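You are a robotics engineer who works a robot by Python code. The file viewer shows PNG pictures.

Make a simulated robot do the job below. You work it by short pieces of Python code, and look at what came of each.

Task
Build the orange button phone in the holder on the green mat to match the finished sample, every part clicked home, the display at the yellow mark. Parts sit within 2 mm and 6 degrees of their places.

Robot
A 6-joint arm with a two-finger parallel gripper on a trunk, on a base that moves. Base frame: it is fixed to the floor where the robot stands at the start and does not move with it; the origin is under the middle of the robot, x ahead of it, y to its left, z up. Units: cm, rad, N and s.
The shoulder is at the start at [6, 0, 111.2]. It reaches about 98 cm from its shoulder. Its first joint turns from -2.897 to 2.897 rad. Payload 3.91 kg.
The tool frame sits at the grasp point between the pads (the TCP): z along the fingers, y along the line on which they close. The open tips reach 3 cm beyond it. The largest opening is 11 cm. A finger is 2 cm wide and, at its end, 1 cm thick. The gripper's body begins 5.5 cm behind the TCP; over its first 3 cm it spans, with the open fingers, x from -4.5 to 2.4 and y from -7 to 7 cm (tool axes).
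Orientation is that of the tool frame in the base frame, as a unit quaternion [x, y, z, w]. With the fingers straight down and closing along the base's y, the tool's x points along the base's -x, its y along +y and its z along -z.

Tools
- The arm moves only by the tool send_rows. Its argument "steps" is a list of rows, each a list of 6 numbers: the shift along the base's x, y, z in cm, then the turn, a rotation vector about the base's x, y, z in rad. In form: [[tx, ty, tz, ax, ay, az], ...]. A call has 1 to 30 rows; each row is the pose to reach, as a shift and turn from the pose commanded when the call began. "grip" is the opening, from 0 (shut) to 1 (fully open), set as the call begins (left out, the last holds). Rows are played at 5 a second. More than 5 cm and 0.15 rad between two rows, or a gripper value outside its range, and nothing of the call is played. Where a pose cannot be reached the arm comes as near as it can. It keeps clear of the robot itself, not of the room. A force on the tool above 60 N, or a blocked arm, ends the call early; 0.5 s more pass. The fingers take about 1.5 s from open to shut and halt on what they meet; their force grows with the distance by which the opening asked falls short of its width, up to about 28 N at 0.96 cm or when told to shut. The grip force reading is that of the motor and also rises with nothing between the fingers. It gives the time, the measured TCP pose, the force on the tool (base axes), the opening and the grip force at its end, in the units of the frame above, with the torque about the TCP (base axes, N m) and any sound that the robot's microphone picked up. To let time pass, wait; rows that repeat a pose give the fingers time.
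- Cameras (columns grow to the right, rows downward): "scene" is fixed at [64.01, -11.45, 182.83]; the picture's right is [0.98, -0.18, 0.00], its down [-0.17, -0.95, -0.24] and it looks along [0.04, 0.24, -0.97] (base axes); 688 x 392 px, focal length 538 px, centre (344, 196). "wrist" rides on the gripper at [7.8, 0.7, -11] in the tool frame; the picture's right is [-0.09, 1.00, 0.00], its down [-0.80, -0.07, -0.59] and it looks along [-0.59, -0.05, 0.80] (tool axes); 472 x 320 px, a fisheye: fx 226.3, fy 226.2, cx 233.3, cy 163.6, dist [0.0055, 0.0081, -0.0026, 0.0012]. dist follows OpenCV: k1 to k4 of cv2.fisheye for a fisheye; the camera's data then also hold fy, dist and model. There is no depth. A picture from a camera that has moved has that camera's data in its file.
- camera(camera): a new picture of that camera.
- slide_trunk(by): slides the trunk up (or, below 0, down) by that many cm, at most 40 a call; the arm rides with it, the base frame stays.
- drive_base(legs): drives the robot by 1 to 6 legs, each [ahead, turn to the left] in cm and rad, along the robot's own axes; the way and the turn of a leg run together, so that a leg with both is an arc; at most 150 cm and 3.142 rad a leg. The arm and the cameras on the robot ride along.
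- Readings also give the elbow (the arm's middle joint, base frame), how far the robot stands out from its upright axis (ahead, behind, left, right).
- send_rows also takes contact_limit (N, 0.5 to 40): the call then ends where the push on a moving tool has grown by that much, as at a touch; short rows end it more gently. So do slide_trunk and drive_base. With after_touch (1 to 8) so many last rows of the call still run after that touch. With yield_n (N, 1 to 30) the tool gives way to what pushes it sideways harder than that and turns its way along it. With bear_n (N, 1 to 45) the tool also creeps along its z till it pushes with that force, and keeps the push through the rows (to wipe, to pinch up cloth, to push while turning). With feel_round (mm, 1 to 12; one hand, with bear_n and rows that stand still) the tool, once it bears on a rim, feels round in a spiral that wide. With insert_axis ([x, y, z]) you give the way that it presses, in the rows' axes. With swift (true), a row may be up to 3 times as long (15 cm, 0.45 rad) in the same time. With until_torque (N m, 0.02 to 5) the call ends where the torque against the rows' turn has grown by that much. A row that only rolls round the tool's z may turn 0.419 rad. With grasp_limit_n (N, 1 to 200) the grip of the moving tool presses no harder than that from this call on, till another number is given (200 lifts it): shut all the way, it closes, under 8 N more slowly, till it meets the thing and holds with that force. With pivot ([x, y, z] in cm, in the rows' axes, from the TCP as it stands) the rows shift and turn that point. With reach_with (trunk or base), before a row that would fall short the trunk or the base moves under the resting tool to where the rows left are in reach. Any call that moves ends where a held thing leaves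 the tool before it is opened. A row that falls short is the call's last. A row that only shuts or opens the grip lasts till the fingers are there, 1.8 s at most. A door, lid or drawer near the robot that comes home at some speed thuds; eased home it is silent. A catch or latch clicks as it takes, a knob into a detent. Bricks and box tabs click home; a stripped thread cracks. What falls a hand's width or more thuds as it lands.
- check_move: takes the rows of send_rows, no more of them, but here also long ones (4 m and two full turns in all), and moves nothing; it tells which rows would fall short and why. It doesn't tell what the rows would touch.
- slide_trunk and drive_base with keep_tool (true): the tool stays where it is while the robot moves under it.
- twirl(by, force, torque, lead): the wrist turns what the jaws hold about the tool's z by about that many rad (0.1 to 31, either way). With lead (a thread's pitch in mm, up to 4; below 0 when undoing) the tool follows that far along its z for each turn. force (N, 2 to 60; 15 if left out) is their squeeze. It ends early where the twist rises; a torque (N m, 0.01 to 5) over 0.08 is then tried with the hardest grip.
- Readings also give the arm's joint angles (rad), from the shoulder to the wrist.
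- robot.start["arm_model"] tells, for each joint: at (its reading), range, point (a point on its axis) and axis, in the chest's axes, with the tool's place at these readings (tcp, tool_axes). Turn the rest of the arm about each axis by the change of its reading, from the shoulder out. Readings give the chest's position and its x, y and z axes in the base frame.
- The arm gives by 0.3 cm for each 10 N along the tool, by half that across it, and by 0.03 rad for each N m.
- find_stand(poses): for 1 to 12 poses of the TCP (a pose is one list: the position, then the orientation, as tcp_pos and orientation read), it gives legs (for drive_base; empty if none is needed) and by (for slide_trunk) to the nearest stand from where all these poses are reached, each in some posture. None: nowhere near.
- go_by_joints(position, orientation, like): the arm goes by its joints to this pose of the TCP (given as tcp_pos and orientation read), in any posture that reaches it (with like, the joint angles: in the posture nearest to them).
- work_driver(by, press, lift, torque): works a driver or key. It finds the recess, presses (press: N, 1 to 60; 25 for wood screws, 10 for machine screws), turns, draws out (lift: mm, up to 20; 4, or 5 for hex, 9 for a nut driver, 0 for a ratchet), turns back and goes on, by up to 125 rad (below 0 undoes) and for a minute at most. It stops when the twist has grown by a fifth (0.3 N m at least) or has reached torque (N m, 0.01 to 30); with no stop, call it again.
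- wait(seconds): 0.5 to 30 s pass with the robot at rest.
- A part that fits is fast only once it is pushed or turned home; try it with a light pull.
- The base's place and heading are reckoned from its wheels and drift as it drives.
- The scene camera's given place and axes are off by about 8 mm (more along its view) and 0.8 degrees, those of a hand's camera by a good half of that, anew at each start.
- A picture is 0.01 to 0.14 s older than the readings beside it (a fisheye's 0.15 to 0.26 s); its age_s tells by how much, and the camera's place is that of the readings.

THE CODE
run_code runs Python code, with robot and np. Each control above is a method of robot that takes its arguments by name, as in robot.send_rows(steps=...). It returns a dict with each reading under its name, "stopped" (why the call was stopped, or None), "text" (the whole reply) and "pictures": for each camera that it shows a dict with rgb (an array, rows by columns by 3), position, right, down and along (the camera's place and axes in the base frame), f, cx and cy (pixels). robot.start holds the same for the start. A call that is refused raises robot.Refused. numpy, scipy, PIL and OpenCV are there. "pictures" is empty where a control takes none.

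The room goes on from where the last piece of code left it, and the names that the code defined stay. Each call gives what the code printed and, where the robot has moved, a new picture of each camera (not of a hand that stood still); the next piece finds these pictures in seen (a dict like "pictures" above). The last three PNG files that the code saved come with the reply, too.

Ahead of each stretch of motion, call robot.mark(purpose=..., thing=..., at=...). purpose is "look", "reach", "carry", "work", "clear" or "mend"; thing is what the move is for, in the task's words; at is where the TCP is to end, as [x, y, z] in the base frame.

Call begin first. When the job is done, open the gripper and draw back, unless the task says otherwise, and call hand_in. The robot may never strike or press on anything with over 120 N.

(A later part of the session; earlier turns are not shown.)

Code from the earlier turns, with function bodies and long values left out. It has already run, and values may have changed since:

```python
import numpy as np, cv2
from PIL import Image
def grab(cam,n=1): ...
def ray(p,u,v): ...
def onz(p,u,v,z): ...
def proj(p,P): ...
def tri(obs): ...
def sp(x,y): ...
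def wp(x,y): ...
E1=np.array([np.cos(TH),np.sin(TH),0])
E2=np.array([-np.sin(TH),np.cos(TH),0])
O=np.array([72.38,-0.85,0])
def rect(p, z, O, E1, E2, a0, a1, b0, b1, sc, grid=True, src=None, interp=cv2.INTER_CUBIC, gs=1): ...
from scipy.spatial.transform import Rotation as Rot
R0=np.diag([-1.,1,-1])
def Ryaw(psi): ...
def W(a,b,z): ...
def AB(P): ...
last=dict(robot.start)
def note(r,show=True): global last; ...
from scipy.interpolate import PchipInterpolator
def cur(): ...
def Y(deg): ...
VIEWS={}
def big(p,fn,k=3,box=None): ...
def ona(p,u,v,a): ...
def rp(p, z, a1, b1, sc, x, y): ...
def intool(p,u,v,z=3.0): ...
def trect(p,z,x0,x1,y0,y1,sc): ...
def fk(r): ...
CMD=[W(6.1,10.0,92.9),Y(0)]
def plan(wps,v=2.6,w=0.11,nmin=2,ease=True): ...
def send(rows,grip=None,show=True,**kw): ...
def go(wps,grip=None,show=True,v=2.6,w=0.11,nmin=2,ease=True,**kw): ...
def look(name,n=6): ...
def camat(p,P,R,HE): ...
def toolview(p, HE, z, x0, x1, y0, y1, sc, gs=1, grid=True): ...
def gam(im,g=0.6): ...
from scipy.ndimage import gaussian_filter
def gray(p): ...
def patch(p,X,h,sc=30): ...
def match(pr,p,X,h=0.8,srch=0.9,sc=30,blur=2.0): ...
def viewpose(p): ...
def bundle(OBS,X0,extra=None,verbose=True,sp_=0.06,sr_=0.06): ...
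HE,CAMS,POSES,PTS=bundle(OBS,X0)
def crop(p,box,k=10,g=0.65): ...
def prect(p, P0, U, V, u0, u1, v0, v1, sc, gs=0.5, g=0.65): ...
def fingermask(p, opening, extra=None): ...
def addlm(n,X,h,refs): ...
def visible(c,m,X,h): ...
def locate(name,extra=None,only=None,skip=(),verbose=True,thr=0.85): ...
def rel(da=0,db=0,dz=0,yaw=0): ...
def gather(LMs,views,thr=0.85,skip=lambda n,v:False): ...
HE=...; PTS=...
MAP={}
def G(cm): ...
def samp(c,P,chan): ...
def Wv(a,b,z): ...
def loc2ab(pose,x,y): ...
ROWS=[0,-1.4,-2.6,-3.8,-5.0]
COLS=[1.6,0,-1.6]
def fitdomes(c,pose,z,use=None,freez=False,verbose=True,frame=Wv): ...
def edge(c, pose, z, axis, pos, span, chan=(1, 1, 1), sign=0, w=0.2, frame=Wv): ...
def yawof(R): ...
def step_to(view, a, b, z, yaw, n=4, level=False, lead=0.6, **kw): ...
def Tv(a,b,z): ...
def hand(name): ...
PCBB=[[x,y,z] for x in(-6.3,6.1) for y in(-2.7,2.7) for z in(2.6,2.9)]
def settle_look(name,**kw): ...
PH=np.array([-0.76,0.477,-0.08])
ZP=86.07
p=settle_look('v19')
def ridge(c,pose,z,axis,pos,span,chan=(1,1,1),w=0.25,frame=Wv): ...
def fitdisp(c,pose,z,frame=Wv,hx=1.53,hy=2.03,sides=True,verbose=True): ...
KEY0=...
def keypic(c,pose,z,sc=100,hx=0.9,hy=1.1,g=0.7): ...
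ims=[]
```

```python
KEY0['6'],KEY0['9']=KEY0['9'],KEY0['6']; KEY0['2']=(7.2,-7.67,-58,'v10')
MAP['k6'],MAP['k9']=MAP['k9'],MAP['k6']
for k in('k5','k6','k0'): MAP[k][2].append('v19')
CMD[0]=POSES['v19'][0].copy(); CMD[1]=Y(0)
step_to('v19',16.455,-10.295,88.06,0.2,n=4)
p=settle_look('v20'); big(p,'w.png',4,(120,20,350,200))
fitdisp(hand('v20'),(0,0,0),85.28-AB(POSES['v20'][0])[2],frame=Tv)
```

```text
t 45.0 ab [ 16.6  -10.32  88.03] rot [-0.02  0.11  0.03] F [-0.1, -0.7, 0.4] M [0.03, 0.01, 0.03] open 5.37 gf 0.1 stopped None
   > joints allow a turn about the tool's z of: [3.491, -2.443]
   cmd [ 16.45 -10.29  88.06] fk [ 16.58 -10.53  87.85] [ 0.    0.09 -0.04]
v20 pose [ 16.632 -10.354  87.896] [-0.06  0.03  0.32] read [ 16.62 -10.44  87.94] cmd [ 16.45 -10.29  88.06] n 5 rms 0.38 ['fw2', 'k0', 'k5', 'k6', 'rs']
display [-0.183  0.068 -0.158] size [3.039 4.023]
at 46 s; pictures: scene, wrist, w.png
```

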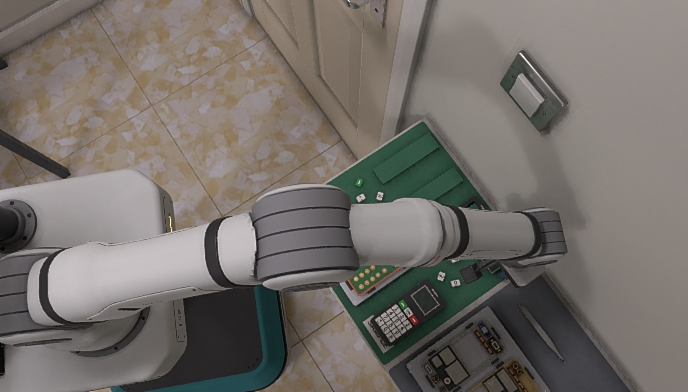

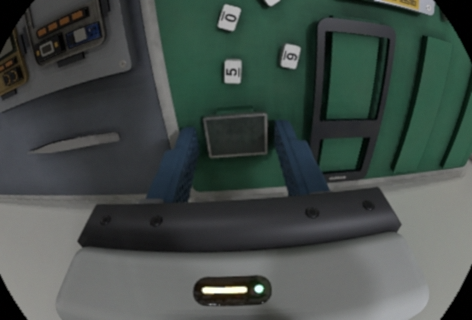

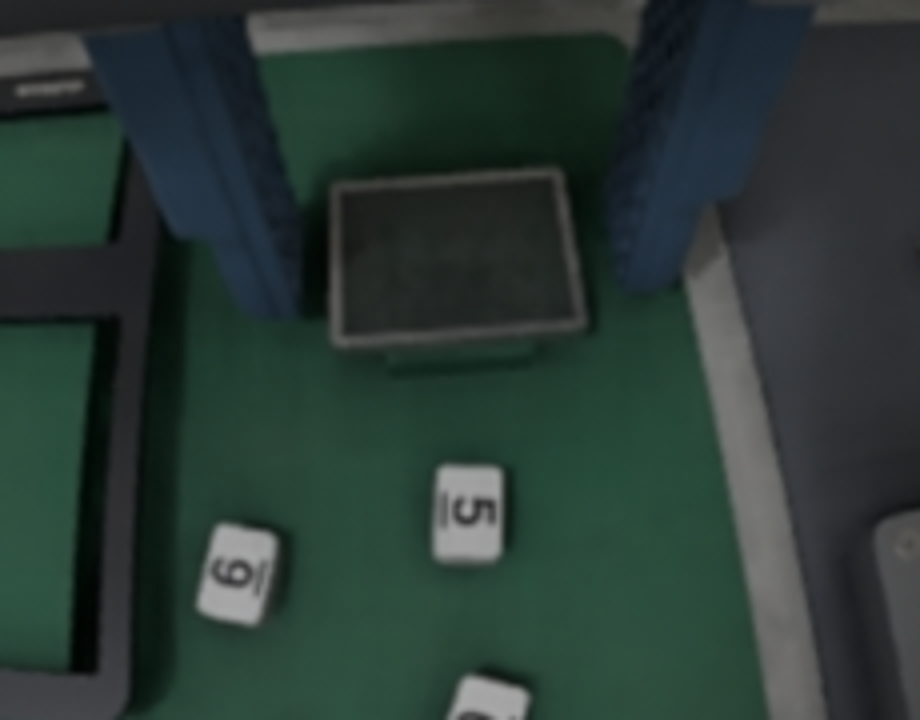

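```python
CMD[0]=POSES['v20'][0]-rel(0.03,-0.03,0)[:3]
send([rel(-0.1,0.04,0.17)],show=False)
send([[0]*6],grip=0,grasp_limit_n=16)
p=look('v21'); locate('v21'); zt=85.28-AB(POSES['v21'][0])[2]; print(zt)
fitdisp(hand('v21'),(0,0,0),zt,frame=Tv); big(p,'w.png',4,(120,20,350,200))
```

```text
t 47.6 ab [ 16.39 -10.44  88.16] rot [-0.02  0.11  0.03] F [0.1, -0.3, -0.4] M [-0.01, -0.03, 0.03] open 4.12 gf 16.5 stopped None
   > mean force: [0.18, 0.16, 0.21]
   > joints allow a turn about the tool's z of: [3.491, -2.443]
   cmd [ 16.5  -10.28  88.07] fk [ 16.5  -10.49  88.19] [0.   0.15 0.08]
v21 pose [ 16.534 -10.375  88.14 ] [-0.07  0.06  0.33] read [ 16.49 -10.46  88.18] cmd [ 16.5  -10.28  88.07] n 5 rms 0.37 ['fw2', 'k0', 'k5', 'k6', 'rs']
-2.8596027179025043
display [-0.009 -0.011  0.275] size [3.054 4.054]
at 48 s; pictures: scene, wrist, w.png
```

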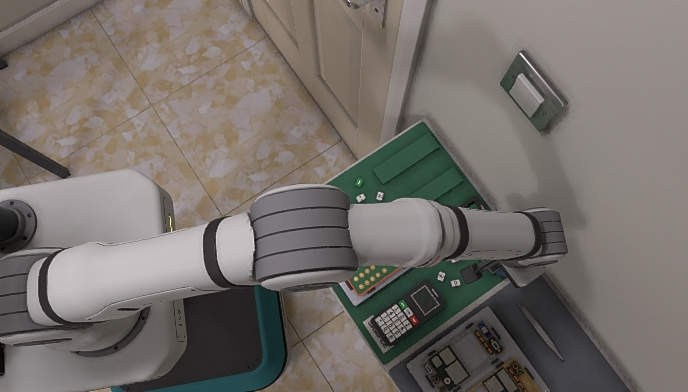

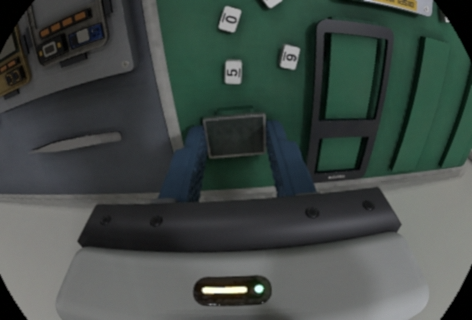

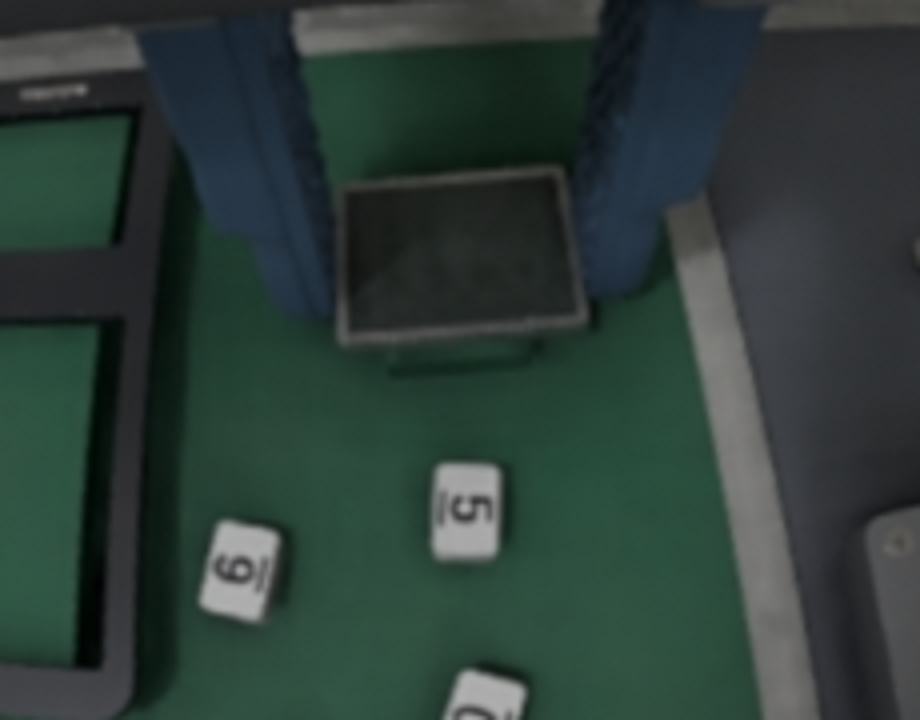

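```python
def plan(wps,v=2.6,w=0.11,nmin=2,ease=True):
    p0,Rc=CMD
    X=[np.zeros(6)]
    for p,R in wps:
        X.append(np.r_[np.asarray(p,float)-p0,Rot.from_matrix(R@Rc.T).as_rotvec()])
    X=np.array(X)
    seg=np.maximum(np.linalg.norm(np.diff(X[:,:3],axis=0),axis=1)/v,np.linalg.norm(np.diff(X[:,3:],axis=0),axis=1)/w)+1e-6
    T=np.r_[0,np.cumsum(seg)]
    f=PchipInterpolator(T,X) if len(X)>2 else (lambda t: np.outer(t/T[-1],X[1]))
    n=max(nmin,int(np.ceil(T[-1]))+2)
    while True:
        sp_=np.ones(n)
        if ease and n>=6: sp_[0]=0.4; sp_[1]=0.8; sp_[-3:]=(0.6,0.25,0.06)
        elif ease and n>=3: sp_[-2:]=(0.5,0.12)
        s_=np.cumsum(sp_)/sp_.sum()
        rows=f(s_*T[-1]); d=np.diff(np.vstack([np.zeros(6),rows]),axis=0)
        if np.linalg.norm(d[:,:3],axis=1).max()<4.8 and np.linalg.norm(d[:,3:],axis=1).max()<0.147: break
        n+=1
    return rows
robot.mark(purpose='carry',thing='display',at=W(3.0,0.47,89.35).tolist())
go([(W(16.2,-10.1,89.9),Y(0)),(W(9.5,-5,91),Y(0)),(W(3.3,0.25,90.6),Y(0)),(W(3.0,0.47,89.85),Y(0))],v=2.0)
DSB=[[x,y,z] for x in(-1.7,1.7) for y in(-2.2,2.2) for z in(2.7,3.3)]
p=settle_look('v22',extra=DSB); big(p,'w.png',4,(120,20,350,200))
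fitdomes(CAMS['v22'],PH,ZP,freez=True); fitdomes(CAMS['v22'],PH,ZP)
for zt in(-2.86,-2.76): fitdisp(hand('v22'),(0,0,0),zt,frame=Tv)
```

```text
t 50.3 ab [ 3.    0.37 89.83] rot [-0.02  0.11  0.03] F [-0.1, 0.4, -0.4] M [-0.01, -0.01, 0.0] open 4.12 gf 16.4 stopped None
   > joints allow a turn about the tool's z of: [3.316, -2.618]
   cmd [ 3.    0.47 89.85] fk [ 2.99  0.3  89.83] [-0.01  0.08 -0.04]
v22 pose [ 3.055  0.492 89.802] [-0.06  0.09  0.06] read [ 3.01  0.36 89.79] cmd [ 3.    0.47 89.85] n 18 rms 0.15 ['SAM2', 'k#', 'k*', 'k7', 'k8', 'kG', 'kOK', 'kR', 's1', 's3', 's7', 's9', 'sOK', 'sd1', 'sd2', 'sd3', 'sd4', 'spk']
domes [-0.727  0.482 -0.069] z 86.077 rms px 0.16
domes [-0.727  0.482 -0.064] z 86.070 rms px 0.17
display [-0.009 -0.009  0.316] size [3.064 4.056]
display [-0.065 -0.005  0.317] size [3.042 4.027]
at 51 s; pictures: scene, wrist, w.png
```

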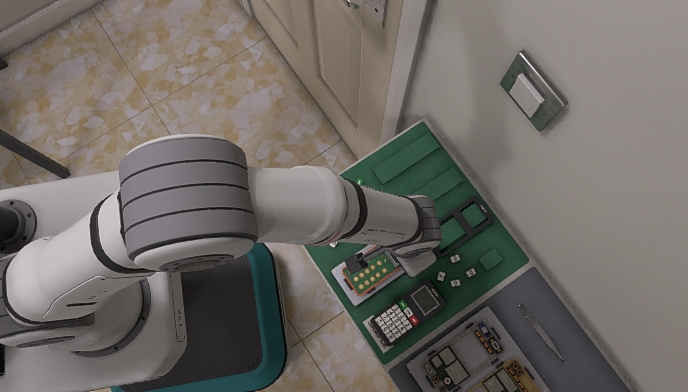

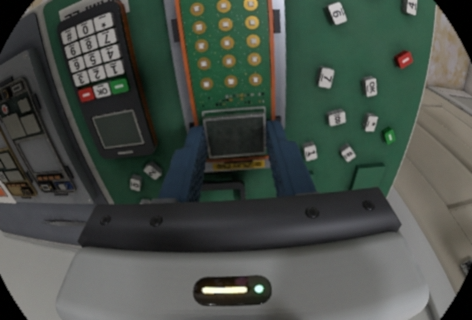

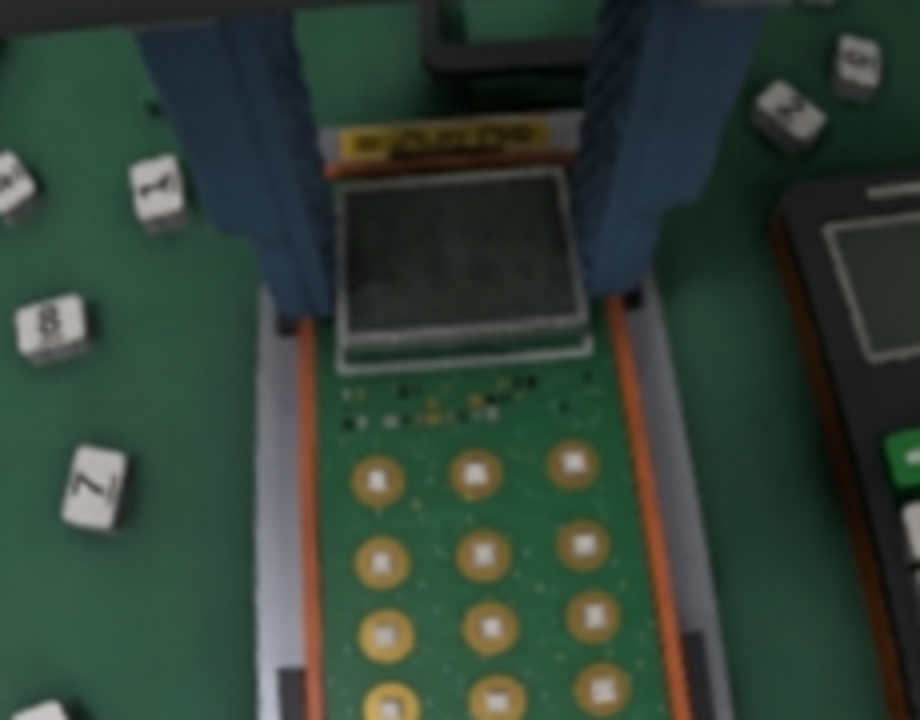

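```python
send([rel(-0.025,-0.01,-z,-0.25) for z in (0.15,0.28,0.38,0.46,0.54,0.62,0.7,0.78)],contact_limit=2.5)
p=settle_look('v23',extra=DSB); big(p,'w.png',4,(120,20,350,200))
fitdomes(CAMS['v23'],PH,ZP)
for zt in(-2.86,-2.76): fitdisp(hand('v23'),(0,0,0),zt,frame=Tv)
```

```text
t 52.9 ab [ 2.9   0.34 89.16] rot [0.09 0.14 0.03] F [0.6, -0.8, 0.4] M [0.09, 0.04, 0.0] open 4.12 gf 16.7 stopped stopped in row 8: the force on the tool changed by as much as was asked; the commanded pose now lies on the row's line, as far along as the tool got
   > joints allow a turn about the tool's z of: [3.316, -2.618]
   > heard: snap
   > stopped in row 8: the force on the tool changed by as much as was asked; the commanded pose now lies on the row's line, as far along as the tool got
   cmd [ 2.93  0.26 89.23] fk [ 2.93  0.26 89.23] [ 0.14  0.21 -0.11]
v23 pose [ 2.983  0.479 89.276] [0.15 0.03 0.12] read [ 2.93  0.33 89.27] cmd [ 2.93  0.26 89.23] n 17 rms 0.12 ['k#', 'k*', 'k7', 'k8', 'kG', 'kOK', 'kR', 's1', 's3', 's7', 's9', 'sOK', 'sd1', 'sd2', 'sd3', 'sd4', 'spk']
domes [-0.729  0.478 -0.046] z 86.070 rms px 0.18
display [  1.544  -0.126 -27.459] size [0.855 1.951]
display [0.628 0.002 1.209] size [3.304 4.05 ]
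at 53 s; pictures: scene, wrist, w.png
```

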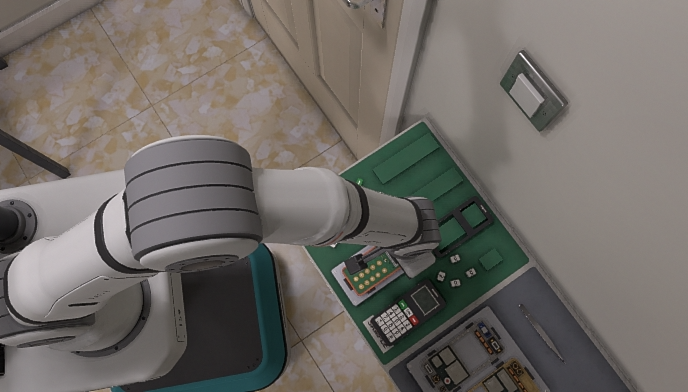

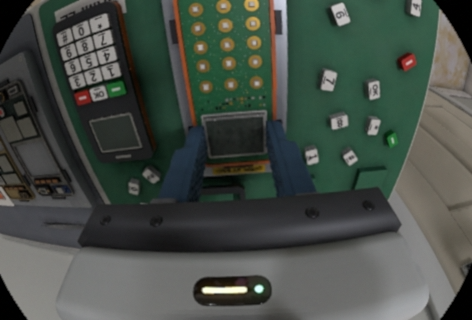

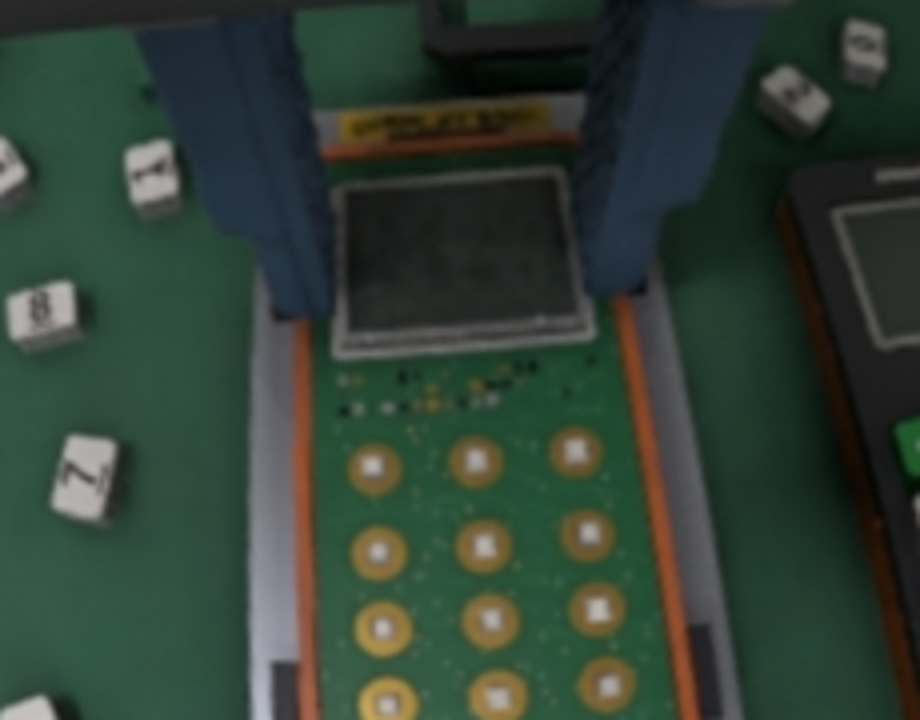

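```python
CMD[0]=POSES['v23'][0].copy()
robot.mark(purpose='work',thing='display',at=W(2.98,0.48,89.3).tolist())
send([rel(0,0,z) for z in (0.06,0.1,0.1,0.1)])
p=look('v24'); locate('v24',extra=DSB)
```

```text
t 54.3 ab [ 2.89  0.35 89.16] rot [0.22 0.05 0.14] F [2.5, -2.9, -1.6] M [0.1, 0.03, -0.01] open 4.12 gf 16.5 stopped None
   > mean force: [2.36, -1.72, -2.04]
   > joints allow a turn about the tool's z of: [3.316, -2.618]
   cmd [ 2.98  0.48 89.38] fk [ 2.94  0.26 89.27] [0.14 0.11 0.  ]
v24 pose [ 2.983  0.478 89.276] [0.15 0.03 0.12] read [ 2.93  0.33 89.27] cmd [ 2.98  0.48 89.38] n 17 rms 0.13 ['k#', 'k*', 'k7', 'k8', 'kG', 'kOK', 'kR', 's1', 's3', 's7', 's9', 'sOK', 'sd1', 'sd2', 'sd3', 'sd4', 'spk']
at 54 s; pictures: scene, wrist
```

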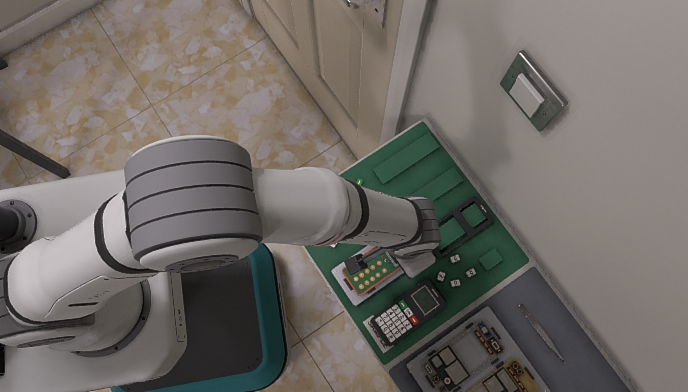

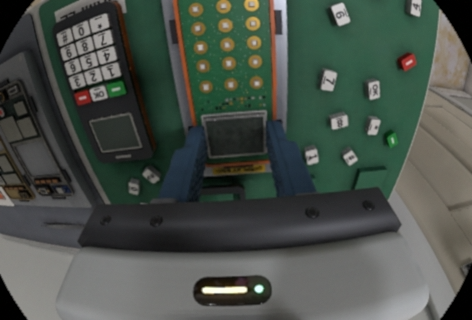

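```python
CH={'G':(0,1,-0.6),'R':(1,-0.5,0)}
def fitkey(c,pose,z,k,frame=Wv,verbose=False,w=0.16,ends=True):
    pose=np.array(pose,float); ch=CH.get(k,(1,1,1)); hx,hy=0.55,0.76
    for it in range(4):
        f=[edge(c,pose,z,0,hx,s_,ch,-1,w,frame) for s_ in((0.3,0.55),(-0.55,-0.3))]; n=[edge(c,pose,z,0,-hx,s_,ch,1,w,frame) for s_ in((0.35,0.55),(-0.55,-0.35))]
        l=[edge(c,pose,z,1,hy,s_,ch,-1,w,frame) for s_ in((0.1,0.35),(-0.35,-0.1))]; r=[edge(c,pose,z,1,-hy,s_,ch,1,w,frame) for s_ in((0.1,0.35),(-0.35,-0.1))]
        dx=np.mean(f+n); dy=np.mean(l+r) if ends else 0
        dyaw=np.degrees(0.8*-((f[0]-f[1])+(n[0]-n[1]))/2/0.87+0.2*ends*((l[0]-l[1])+(r[0]-r[1]))/2/0.45)
        pose[:2]=loc2ab(pose,dx,dy); pose[2]+=0.8*dyaw
    size=np.array([np.mean(f)-np.mean(n),np.mean(l)-np.mean(r)])
    if verbose: print('key',k,np.round(pose,2),'size',np.round(size,2))
    return pose,size
ZK=84.83; KEY={}
for k,(a,b,y,v) in KEY0.items():
    res=[]
    for vv in('v1','v2','v3','v4','v6','v10','v18','v19','v22'):
        c=CAMS[vv]; d=W(a,b,ZK)-c['position']; d/=np.linalg.norm(d)
        if d[2]<-0.72 and visible(c,c['mask'],(a,b,ZK),0.8):
            q,sz=fitkey(c,(a,b,y),ZK,k); res.append(np.r_[q,sz])
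    res=np.array(res); KEY[k]=np.median(res[:,:3],0); print(k,len(res),np.round(np.median(res,0),2),'sd',np.round(res.std(0),2))
def poly(pose,x0,x1,y0,y1): return np.array([loc2ab(pose,x,y) for x,y in((x0,y0),(x1,y0),(x1,y1),(x0,y1))],np.float32)
def pdist(A,B):
    def pts(P): return np.vstack([np.linspace(P[i],P[(i+1)%4],15) for i in range(4)])
    return min(min(-cv2.pointPolygonTest(B,tuple(map(float,p)),True) for p in pts(A)),min(-cv2.pointPolygonTest(A,tuple(map(float,p)),True) for p in pts(B)))
FIX={'holder':poly((0,0,0),-8.65,7.25,-3.35,4.35),'frame':poly((0,0,0),8.6,21.5,-5.02,0.8),'sample':poly((-1.42,-9.44,0.65),-6.4,6.4,-2.9,2.9),'riserP':poly((15.4,6.0,1.2),-6.65,6.6,-1.6,1.6),'riserS':poly((0,0,0),8.3,22,12.1,15.8),'riserD':poly((0,0,0),14.3,18.6,-11.6,-9.0)}
ORDER=['G','R','OK','1','3','2','4','6','5','7','9','8','*','#','0']
SLOT={k:(i//3,i%3) for i,k in enumerate(['G','OK','R','1','2','3','4','5','6','7','8','9','*','0','#'])}
def clearance(k,off,op):
    F=[poly(KEY[k],off-1,off+1,op/2,op/2+1.1),poly(KEY[k],off-1,off+1,-op/2-1.1,-op/2)]
    obs=dict(FIX); obs.update({j:poly(KEY[j],-.55,.55,-.75,.75) for j in ORDER[ORDER.index(k)+1:]})
    return min((round(min(pdist(f,P) for f in F),2),n) for n,P in obs.items())
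for k in ORDER: print(k,[(off,clearance(k,off,2.2)) for off in((-0.55,) if SLOT[k][1]!=1 else (-0.55,0,0.5))])
```

```text
# 3 [  6.72  10.67 129.86   1.06   1.53] sd [0.01 0.01 0.04 0.01 0.02]
1 4 [  6.31   6.83 104.7    1.05   1.51] sd [0.01 0.   0.37 0.02 0.01]
8 4 [ 3.06  8.88 14.06  1.05  1.51] sd [0.01 0.01 0.14 0.   0.  ]
* 2 [ 3.59 12.4  86.09  1.04  1.52] sd [0.01 0.01 0.08 0.   0.02]
OK 4 [  0.25  11.67 105.24   1.05   1.51] sd [0.   0.   0.5  0.01 0.01]
7 4 [-0.39  7.54 81.27  1.06  1.51] sd [0.01 0.01 0.32 0.01 0.01]
G 1 [  5.04  15.03 -57.83   1.03   1.49] sd [0. 0. 0. 0. 0.]
R 1 [-2.37 14.85 32.56  1.06  1.53] sd [0. 0. 0. 0. 0.]
6 3 [11.22 -6.55 76.82  1.04  1.5 ] sd [0.01 0.01 0.7  0.01 0.01]
3 2 [-7.79 11.23 -4.17  1.04  1.5 ] sd [0.01 0.   0.2  0.   0.  ]
4 2 [ -7.04  14.99 -93.74   1.06   1.49] sd [0.01 0.   0.38 0.   0.  ]
2 2 [  7.23  -7.68 -56.39   1.07   1.51] sd [0.   0.   0.72 0.01 0.01]
0 2 [  8.66 -10.12  68.54   1.06   1.49] sd [0.   0.   0.44 0.03 0.  ]
9 4 [ -5.3    8.24 -65.99   1.05   1.5 ] sd [0.   0.01 0.16 0.01 0.01]
5 2 [ 12.06 -10.19 -96.59   1.05   1.52] sd [0.   0.01 0.23 0.   0.01]
G [(-0.55, (0.51, '*'))]
R [(-0.55, (1.15, 'OK'))]
OK [(-0.55, (0.32, '*')), (0, (0.32, '*')), (0.5, (0.32, '*'))]
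1 [(-0.55, (-0.08, 'riserP'))]
3 [(-0.55, (1.05, '4'))]
2 [(-0.55, (-0.42, 'sample')), (0, (-0.12, 'sample')), (0.5, (0.15, 'sample'))]
4 [(-0.55, (5.35, '9'))]
6 [(-0.55, (0.59, 'frame'))]
5 [(-0.55, (-0.11, 'riserD')), (0, (-0.06, 'riserD')), (0.5, (0.0, 'riserD'))]
7 [(-0.55, (0.93, '8'))]
9 [(-0.55, (2.58, 'holder'))]
8 [(-0.55, (0.76, '*')), (0, (0.6, '*')), (0.5, (0.44, '*'))]
* [(-0.55, (0.14, '#'))]
# [(-0.55, (-0.07, 'riserS'))]
0 [(-0.55, (1.05, 'sample')), (0, (1.25, 'sample')), (0.5, (1.44, 'sample'))]
at 54 s; pictures: none, as the robot has not moved
```

```python
def drawpoly(im,P,a1,b1,sc,col):
    pts=np.round(np.stack([(b1-P[:,1])*sc,(a1-P[:,0])*sc],1)).astype(np.int32); cv2.polylines(im,[pts],True,col,1)
def fingers(pose,off,op,sh=0,t=1.0): return [poly(pose,off-1,off+1,sh+op/2,sh+op/2+t),poly(pose,off-1,off+1,sh-op/2-t,sh-op/2)]
im=gam(rect(CAMS['v10'],84.84,O,E1,E2,4,13,3,17,90))
for k,off in(('1',-.55),('#',-.55)):
    for f in fingers(KEY[k],off,2.0): drawpoly(im,f,13,17,90,(255,0,0))
Image.fromarray(im).save('z.png')
SS=grab('scene',8); CAMS['S2']=dict(CAMS['S'],rgb=SS['rgb'],rgbf=SS['rgbf']); CAMS['S2'].pop('g',None)
ims=[]
for v,z in(('v19',84.84),('S2',84.84),('v1',85.2)):
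    im=gam(rect(CAMS[v],z,O,E1,E2,3,17,-13,-5,70))
    for k,off in(('2',.4),('5',0)):
        for f in fingers(KEY[k],off,2.0): drawpoly(im,f,17,-5,70,(255,0,0))
    ims.append(im)
Image.fromarray(np.hstack(ims)).save('w.png')
```

```text
at 54 s; pictures: z.png, w.png
```

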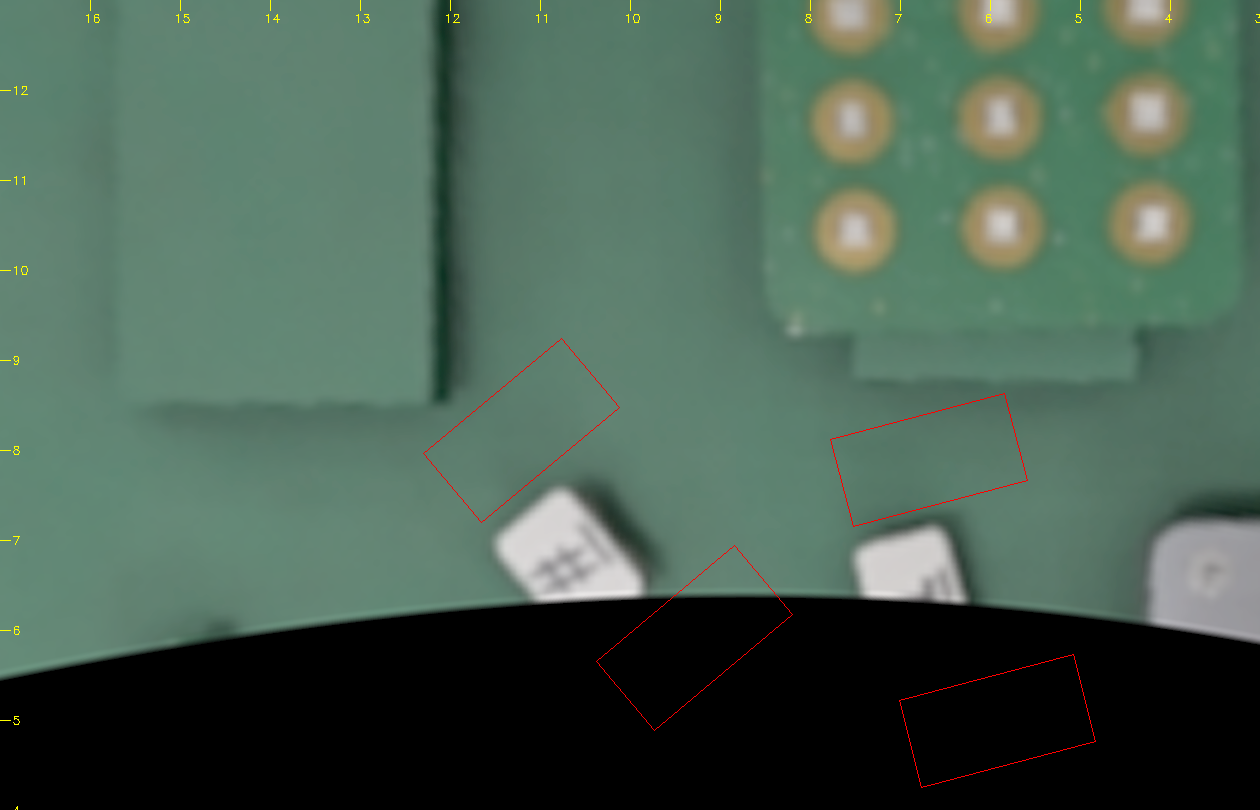

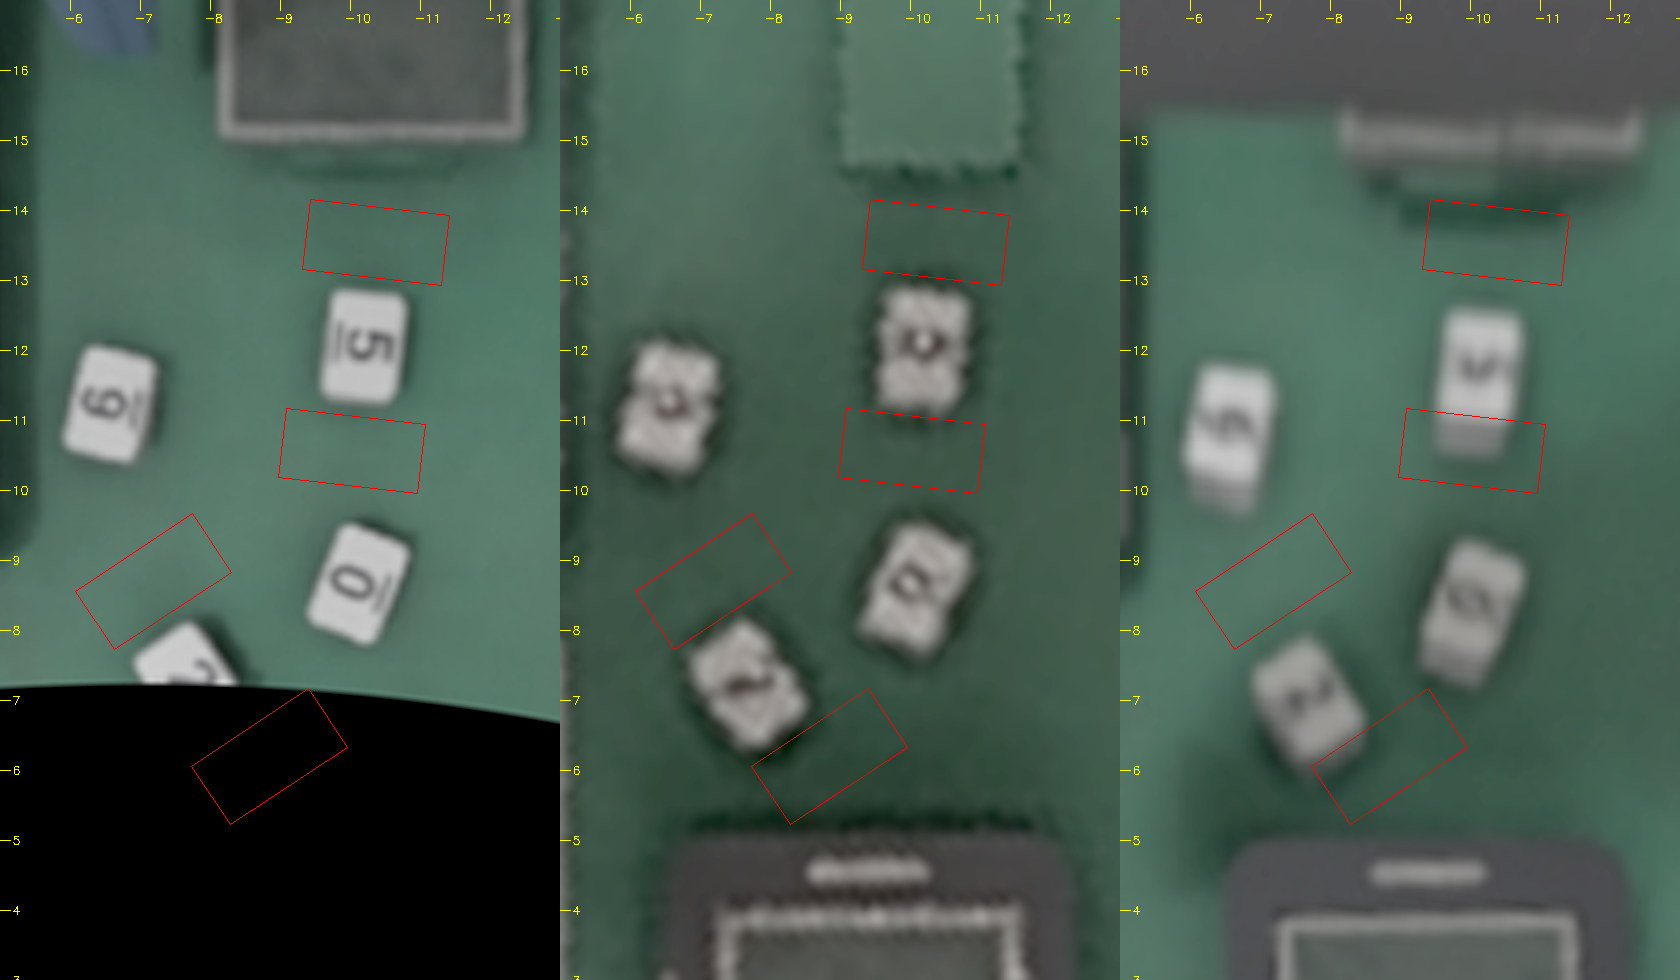

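```python
addlm('spk2',AB(PTS['fspk']) if 'fspk' in PTS else (21.0,-2.15,85.25),0.9,[]); MAP.pop('spk2')
OFF={k:(-0.55 if SLOT[k][1]!=1 else 0.0) for k in ORDER}; OFF['2']=0.4
DEP={k:(0.4 if SLOT[k][1]!=1 else 0.22) for k in ORDER}
def pickpose(k,dz=0,sh=0):
    a,b=loc2ab(KEY[k],OFF[k],sh); return a,b,ZK+3-DEP[k]+dz,KEY[k][2]
def reach_key(k,op=2.1,dz=0.0,sh=0,zc=91.0):
    a,b,z,y=pickpose(k,dz,sh); p0=AB(CMD[0]); y0=yawof(CMD[1]); t=np.array([a,b]); d=t-p0[:2]; u=d/np.linalg.norm(d)
    robot.mark(purpose='reach',thing='key '+NAMES[k],at=W(*pickpose(k)[:3]).tolist())
    wps=[]
    if p0[2]<90.2: wps.append((W(*(p0[:2]+0.08*u),90.25),Y(y0)))
    wps+=[(W(*(p0[:2]+0.4*d),zc),Y(y0+0.42*(y-y0))),(W(*(t-0.3*u),max(z+1.2,89.4)),Y(y0+0.96*(y-y0))),(W(a,b,z+0.7),Y(y)),(W(a,b,z),Y(y))]
    return go(wps,grip=G(op),v=2.2,w=0.135)
NAMES={k:k for k in ORDER}; NAMES.update(G='green call',R='red end')
def keyinhand(view,k,guess=None,zk=None,verbose=True,ends=True):
    P,R=POSES[view]; zt=(ZK-P[2]) if zk is None else zk
    if guess is None:
        d=R0@R.T@(W(KEY[k][0],KEY[k][1],ZK)-P); guess=(d[0],d[1],KEY[k][2]-yawof(R)); zt=d[2]
    q,sz=fitkey(hand(view),guess,zt,k,frame=Tv,ends=ends)
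    if verbose: print('key',k,'in hand frame',np.round(q,3),'z %.3f'%zt,'size',np.round(sz,2),'expected',np.round(guess,2))
    return q,zt
robot.mark(purpose='clear',thing='display',at=W(2.98,0.48,90.3).tolist())
send([rel(0,0,-0.06)],grip=G(4.7),show=False)
send([rel(0,0,0.5),rel(0,0.1,1.0)],show=False)
reach_key('G',dz=0.6)
p=settle_look('v25'); big(p,'w.png')
keyinhand('v25','G')
```

```text
t 58.2 ab [ 4.72 15.44 88.  ] rot [ -0.09  -0.14 -57.82] F [-0.6, 0.0, -0.1] M [0.01, 0.01, -0.02] open 2.13 gf 0.0 stopped None
   > joints allow a turn about the tool's z of: [2.094, -3.84]
   cmd [ 4.75 15.49 88.03] fk [ 4.7  15.35 88.09] [  0.06  -0.07 -57.9 ]
v25 pose [ 4.691 15.496 88.081] [  0.11  -0.06 -57.78] read [ 4.77 15.38 88.07] cmd [ 4.75 15.49 88.03] n 6 rms 0.19 ['hc1', 'k3', 'k4', 'k7', 'k9', 'kOK']
key G in hand frame [0.577 0.046 0.814] z -3.251 size [1.03 1.48] expected [ 0.58  0.04 -0.05]
at 59 s; pictures: scene, wrist, w.png
```

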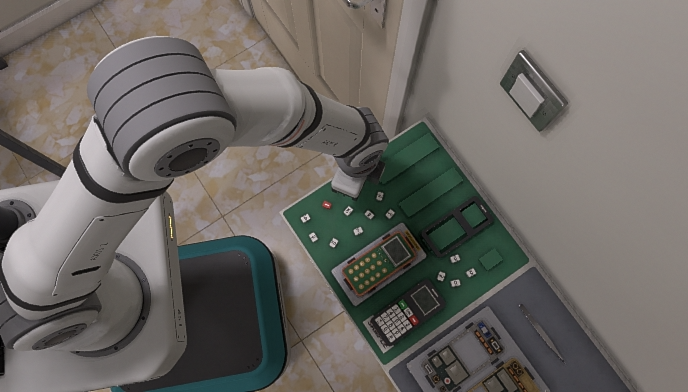

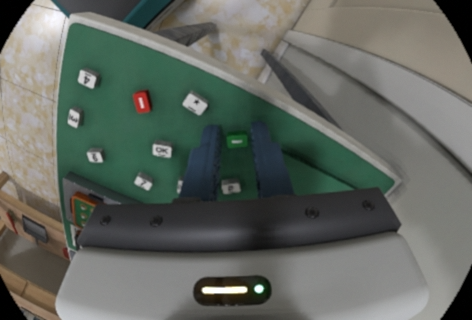

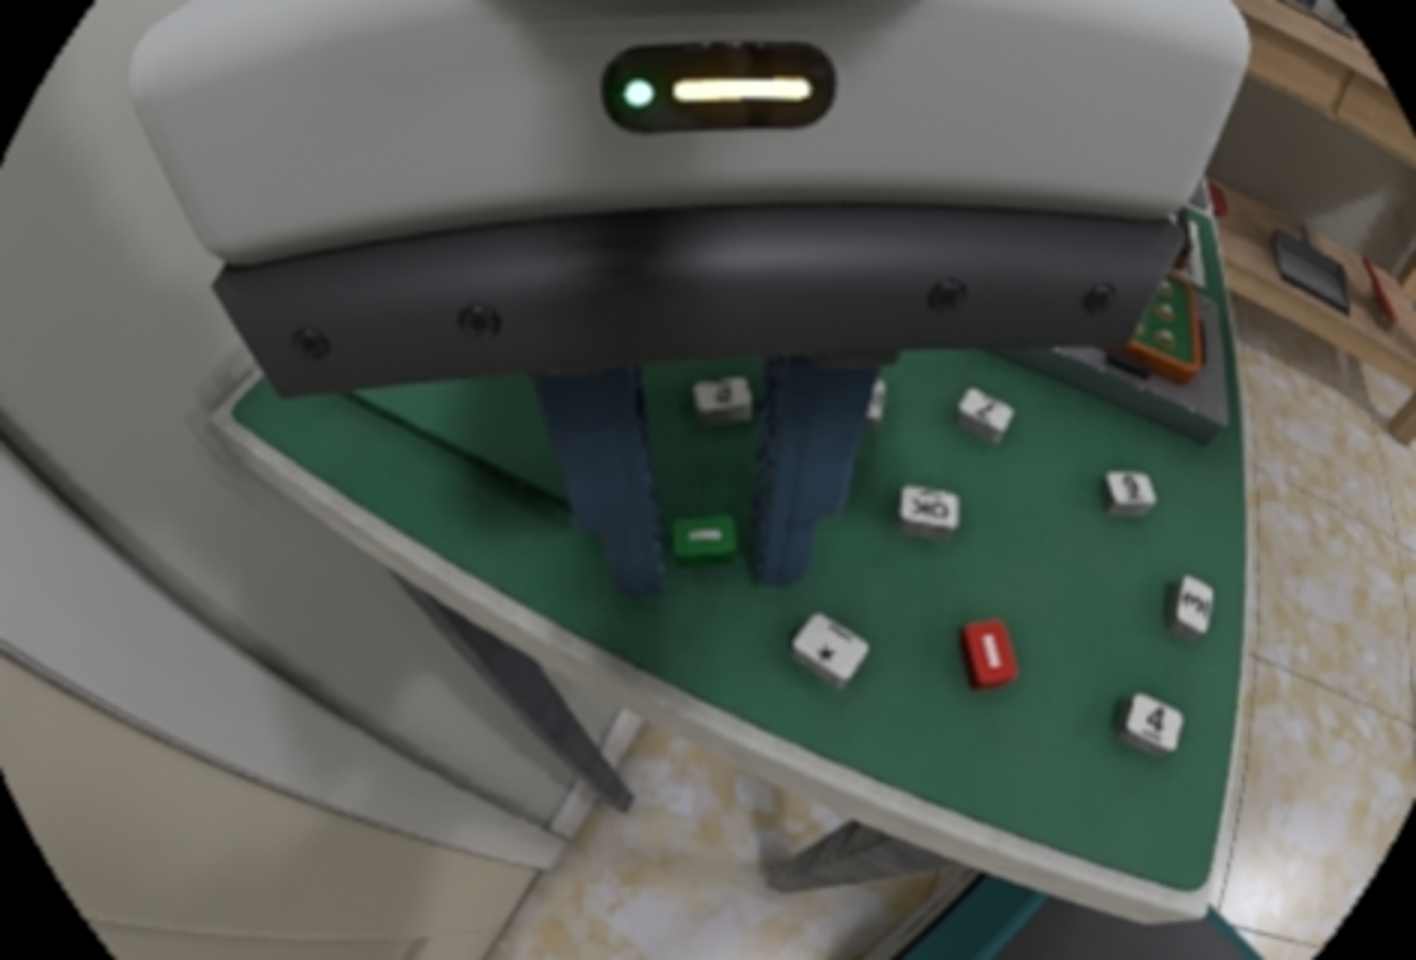

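```python
PH=np.array([-0.745,0.478,-0.07])
def slot(k): i,j=SLOT[k]; return loc2ab(PH,ROWS[i],COLS[j])
HELD={}
def close_key(k,force=15):
    send([[0]*6],grip=0,grasp_limit_n=force)
    MAP.pop('k'+k,None); n='g'+k; look(n); locate(n,verbose=False); P,R=POSES[n]
    d=R0@R.T@(W(KEY[k][0],KEY[k][1],ZK)-P)
    q,zt=keyinhand(n,k,guess=(d[0],0,0),zk=d[2],ends=False); HELD[k]=(q,zt)
    print('   TCP',np.round(AB(P),2),'n',len(VIEWS[n]['obs']),'width',last['opening'])
    return q,zt
KB=lambda k:[[x-HELD[k][0][0],y,z] for x in(-0.6,0.6) for y in(-0.8,0.8) for z in(2.5,3.6)]
def carry_key(k,clear,zc=91.2,bias=0.0):
    q,zt=HELD[k]; a,b=slot(k); a+=bias-q[0]; z=ZP+0.7-zt+clear; p0=AB(CMD[0]); y0=yawof(CMD[1]); t=np.array([a,b]); d=t-p0[:2]; u=d/np.linalg.norm(d)
    robot.mark(purpose='carry',thing='key '+NAMES[k],at=W(a,b,z-clear).tolist())
    wps=[(W(*(p0[:2]+0.03*u),p0[2]+1.1),Y(y0)),(W(*(p0[:2]+0.2*d),90.4),Y(0.82*y0)),(W(*(p0[:2]+0.6*d),zc),Y(0.38*y0)),(W(*(t-0.2*u),max(z+0.45,90.6)),Y(0.02*y0)),(W(a,b,z),Y(0))]
    return go(wps,v=2.2,w=0.135)
def check_key(k,n):
    p=settle_look(n,extra=KB(k),verbose=False); P,R=POSES[n]; q0,zt=HELD[k]
    q,_=keyinhand(n,k,guess=q0*[1,0,0],zk=zt,ends=False,verbose=False)
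    Kc=AB(P+R@R0@np.array([q[0],0,zt])); a,b=slot(k)
    print(n,'TCP',np.round(AB(P),3),'cmd',np.round(AB(CMD[0]),2),'n',len(p['obs']),'key in hand',np.round(q,2),'key off slot (a,b)',np.round([Kc[0]-a,Kc[1]-b],3),'yaw %.2f'%(yawof(R)+q[2]),'key top z %.2f'%Kc[2])
    return np.array([Kc[0]-a,Kc[1]-b,Kc[2]])
send([rel(0.02,0,-z) for z in (0.35,0.55,0.62)],show=False)
close_key('G')
carry_key('G',0.4)
e=check_key('G','hG'); big(VIEWS['hG'],'w.png',4,(120,20,350,200))
fitdomes(CAMS['hG'],PH,ZP,use=[(i,j) for i in(2,3,4) for j in range(3)]);
```

```text
t 61.3 ab [ 4.77 15.39 87.41] rot [  0.     0.   -57.82] F [0.0, 0.0, -0.3] M [0.0, -0.03, -0.02] open 1.42 gf 14.0 stopped None
   > mean force: [0.05, -0.05, 0.0]
   > joints allow a turn about the tool's z of: [2.094, -3.84]
   cmd [ 4.77 15.49 87.41] fk [ 4.73 15.35 87.39] [ 2.000e-02 -2.000e-02 -5.779e+01]
key G in hand frame [0.525 0.    1.328] z -2.636 size [1.03 1.41] expected [0.57 0.   0.  ]
   TCP [ 4.74 15.51 87.47] n 5 width 1.42
t 64.0 ab [-1.42  1.97 89.87] rot [ 0.06  0.25 -0.2 ] F [0.1, -0.8, 0.2] M [0.0, -0.02, 0.0] open 1.42 gf 14.1 stopped None
   > joints allow a turn about the tool's z of: [3.316, -2.618]
   cmd [-1.27  2.08 89.81] fk [-1.33  1.92 89.85] [ 0.04  0.26 -0.2 ]
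hG TCP [-1.339  2.08  89.862] cmd [-1.27  2.08 89.81] n 20 key in hand [0.38 0.   1.31] key off slot (a,b) [-0.222  0.008] yaw 1.10 key top z 87.22
domes [-0.757  0.484 -0.113] z 86.070 rms px 0.15
at 65 s; pictures: scene, wrist, w.png
```

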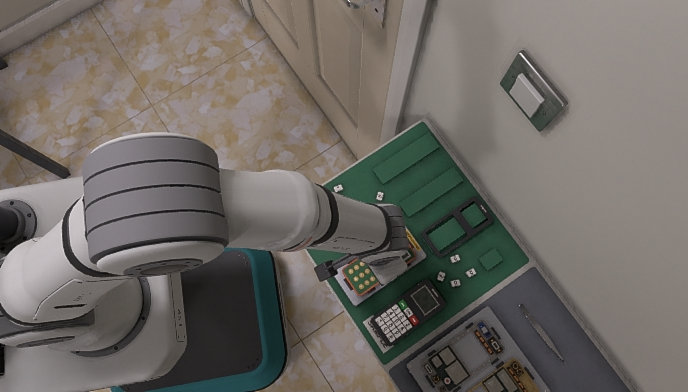

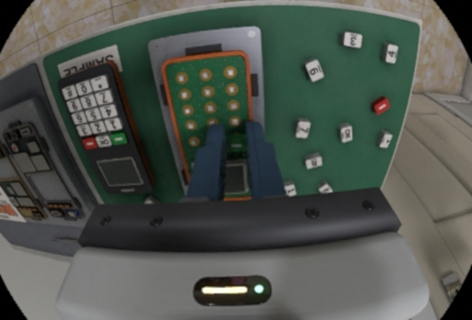

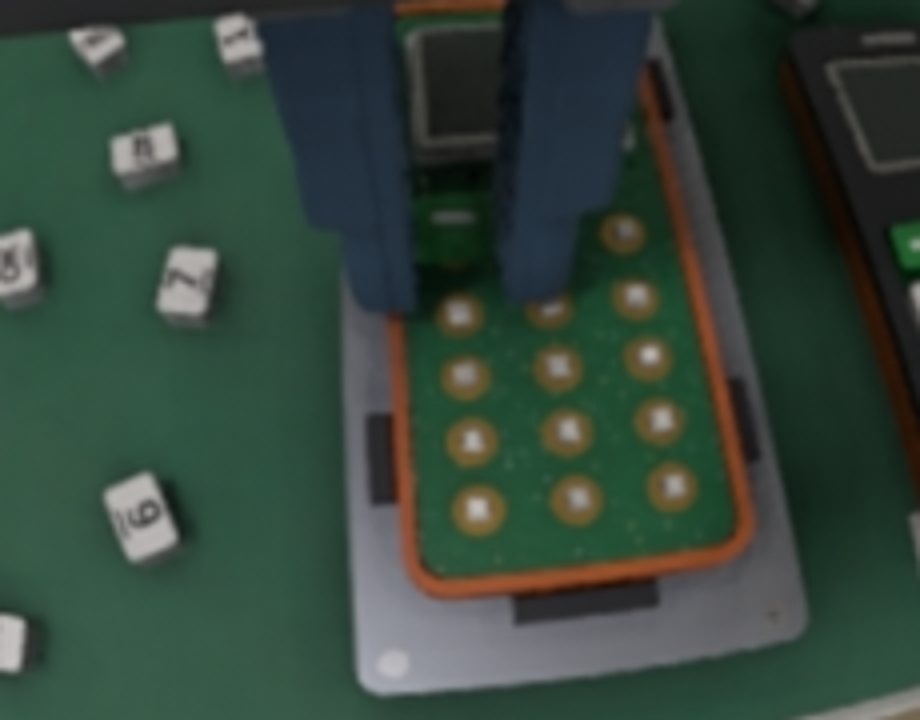

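```python
zt=HELD['G'][1]
Image.fromarray(np.hstack([gam(toolview(VIEWS[v],HE,-zt,-1.5,2,-1.5,1.5,150,gs=0.5),0.5) for v in('gG','hG')])).save('z.png')
for v in('gG','hG'): print(ridge(hand(v),(0,0,0),zt,0,0.55,(-0.25,0.25),(1,0,0),0.35,Tv))
print(ridge(hand('v25'),(0.577,0.046,0.8),-3.251,0,0,(-0.25,0.25),(1,0,0),0.35,Tv))
```

```text
0.5517180249572048
0.553127561034395
0.02258551584111324
at 65 s; pictures: z.png
```

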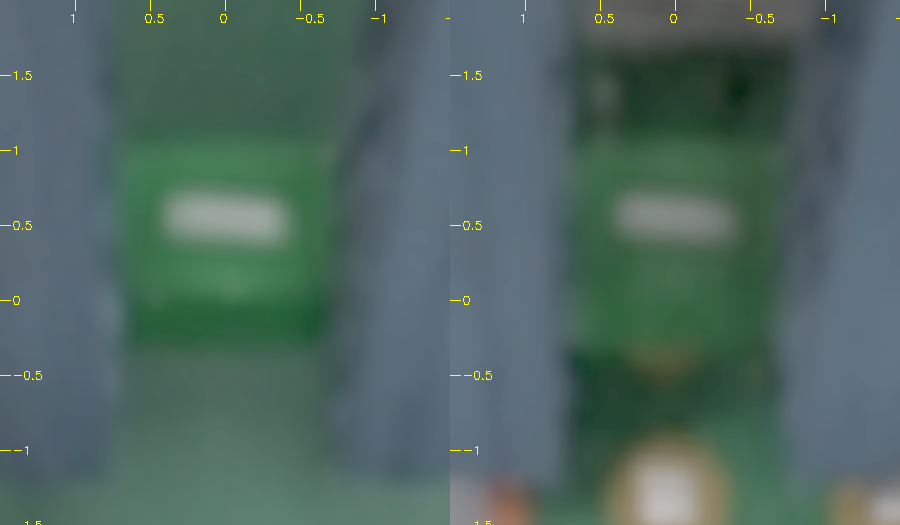

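```python
def slip(k,n):
    q0,zt=HELD[k]; x=q0[0]; f=lambda v,h:gaussian_filter(toolview(dict(VIEWS[v],rgb=np.ascontiguousarray(VIEWS[v]['rgbf'][...,0 if k=='G' else 1])),HE,-zt,x-0.42-h,x+0.42+h,-0.5-h,0.5+h,50,grid=False),1.5)
    T=f('g'+k,0); I=f(n,0.3); C=cv2.matchTemplate(I,T,cv2.TM_CCOEFF_NORMED); j,i=np.unravel_index(C.argmax(),C.shape)
    return (15-j)/50,(15-i)/50,C.max()
def check_key(k,n):
    p=settle_look(n,extra=KB(k),verbose=False); P,R=POSES[n]; q0,zt=HELD[k]; s=slip(k,n)
    Kc=AB(P+R@R0@np.array([q0[0]+s[0],0,zt])); a,b=slot(k)
    print(n,'TCP',np.round(AB(P),3),'cmd',np.round(AB(CMD[0]),2),'n',len(p['obs']),'slip',np.round(s,2),'key off slot (a,b)',np.round([Kc[0]-a,Kc[1]-b],3),'yaw %.2f'%yawof(R),'key top z %.3f'%Kc[2])
    return np.array([Kc[0]-a,Kc[1]-b,Kc[2]])
HELD['G']=(np.array([0.545,0,0]),zt); print(slip('G','hG'))
robot.mark(purpose='work',thing='key green call',at=W(-1.3,2.08,89.4).tolist())
r=send([rel(0.04,0,-z) for z in (0.15,0.27,0.36,0.44,0.52,0.6,0.68,0.76)],contact_limit=3.5)
e=check_key('G','pG'); big(VIEWS['pG'],'w.png',4,(120,20,350,200))
```

```text
(np.float64(0.0), np.float64(0.02), np.float32(0.9919055))
t 66.7 ab [-1.26  2.02 89.39] rot [-0.05  0.22 -0.33] F [0.0, 1.1, 1.2] M [-0.03, -0.02, -0.03] open 1.42 gf 14.2 stopped stopped in row 8: the force on the tool changed by as much as was asked; the commanded pose now lies on the row's line, as far along as the tool got
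   > joints allow a turn about the tool's z of: [3.316, -2.618]
   > heard: snap
   > stopped in row 8: the force on the tool changed by as much as was asked; the commanded pose now lies on the row's line, as far along as the tool got
   cmd [-1.22  1.97 89.32] fk [-1.22  1.97 89.32] [ 0.04  0.26 -0.31]
pG TCP [-1.253  2.105 89.323] cmd [-1.22  1.97 89.32] n 20 slip [0.   0.02 0.99] key off slot (a,b) [0.028 0.029] yaw -0.26 key top z 86.685
at 67 s; pictures: scene, wrist, w.png
```

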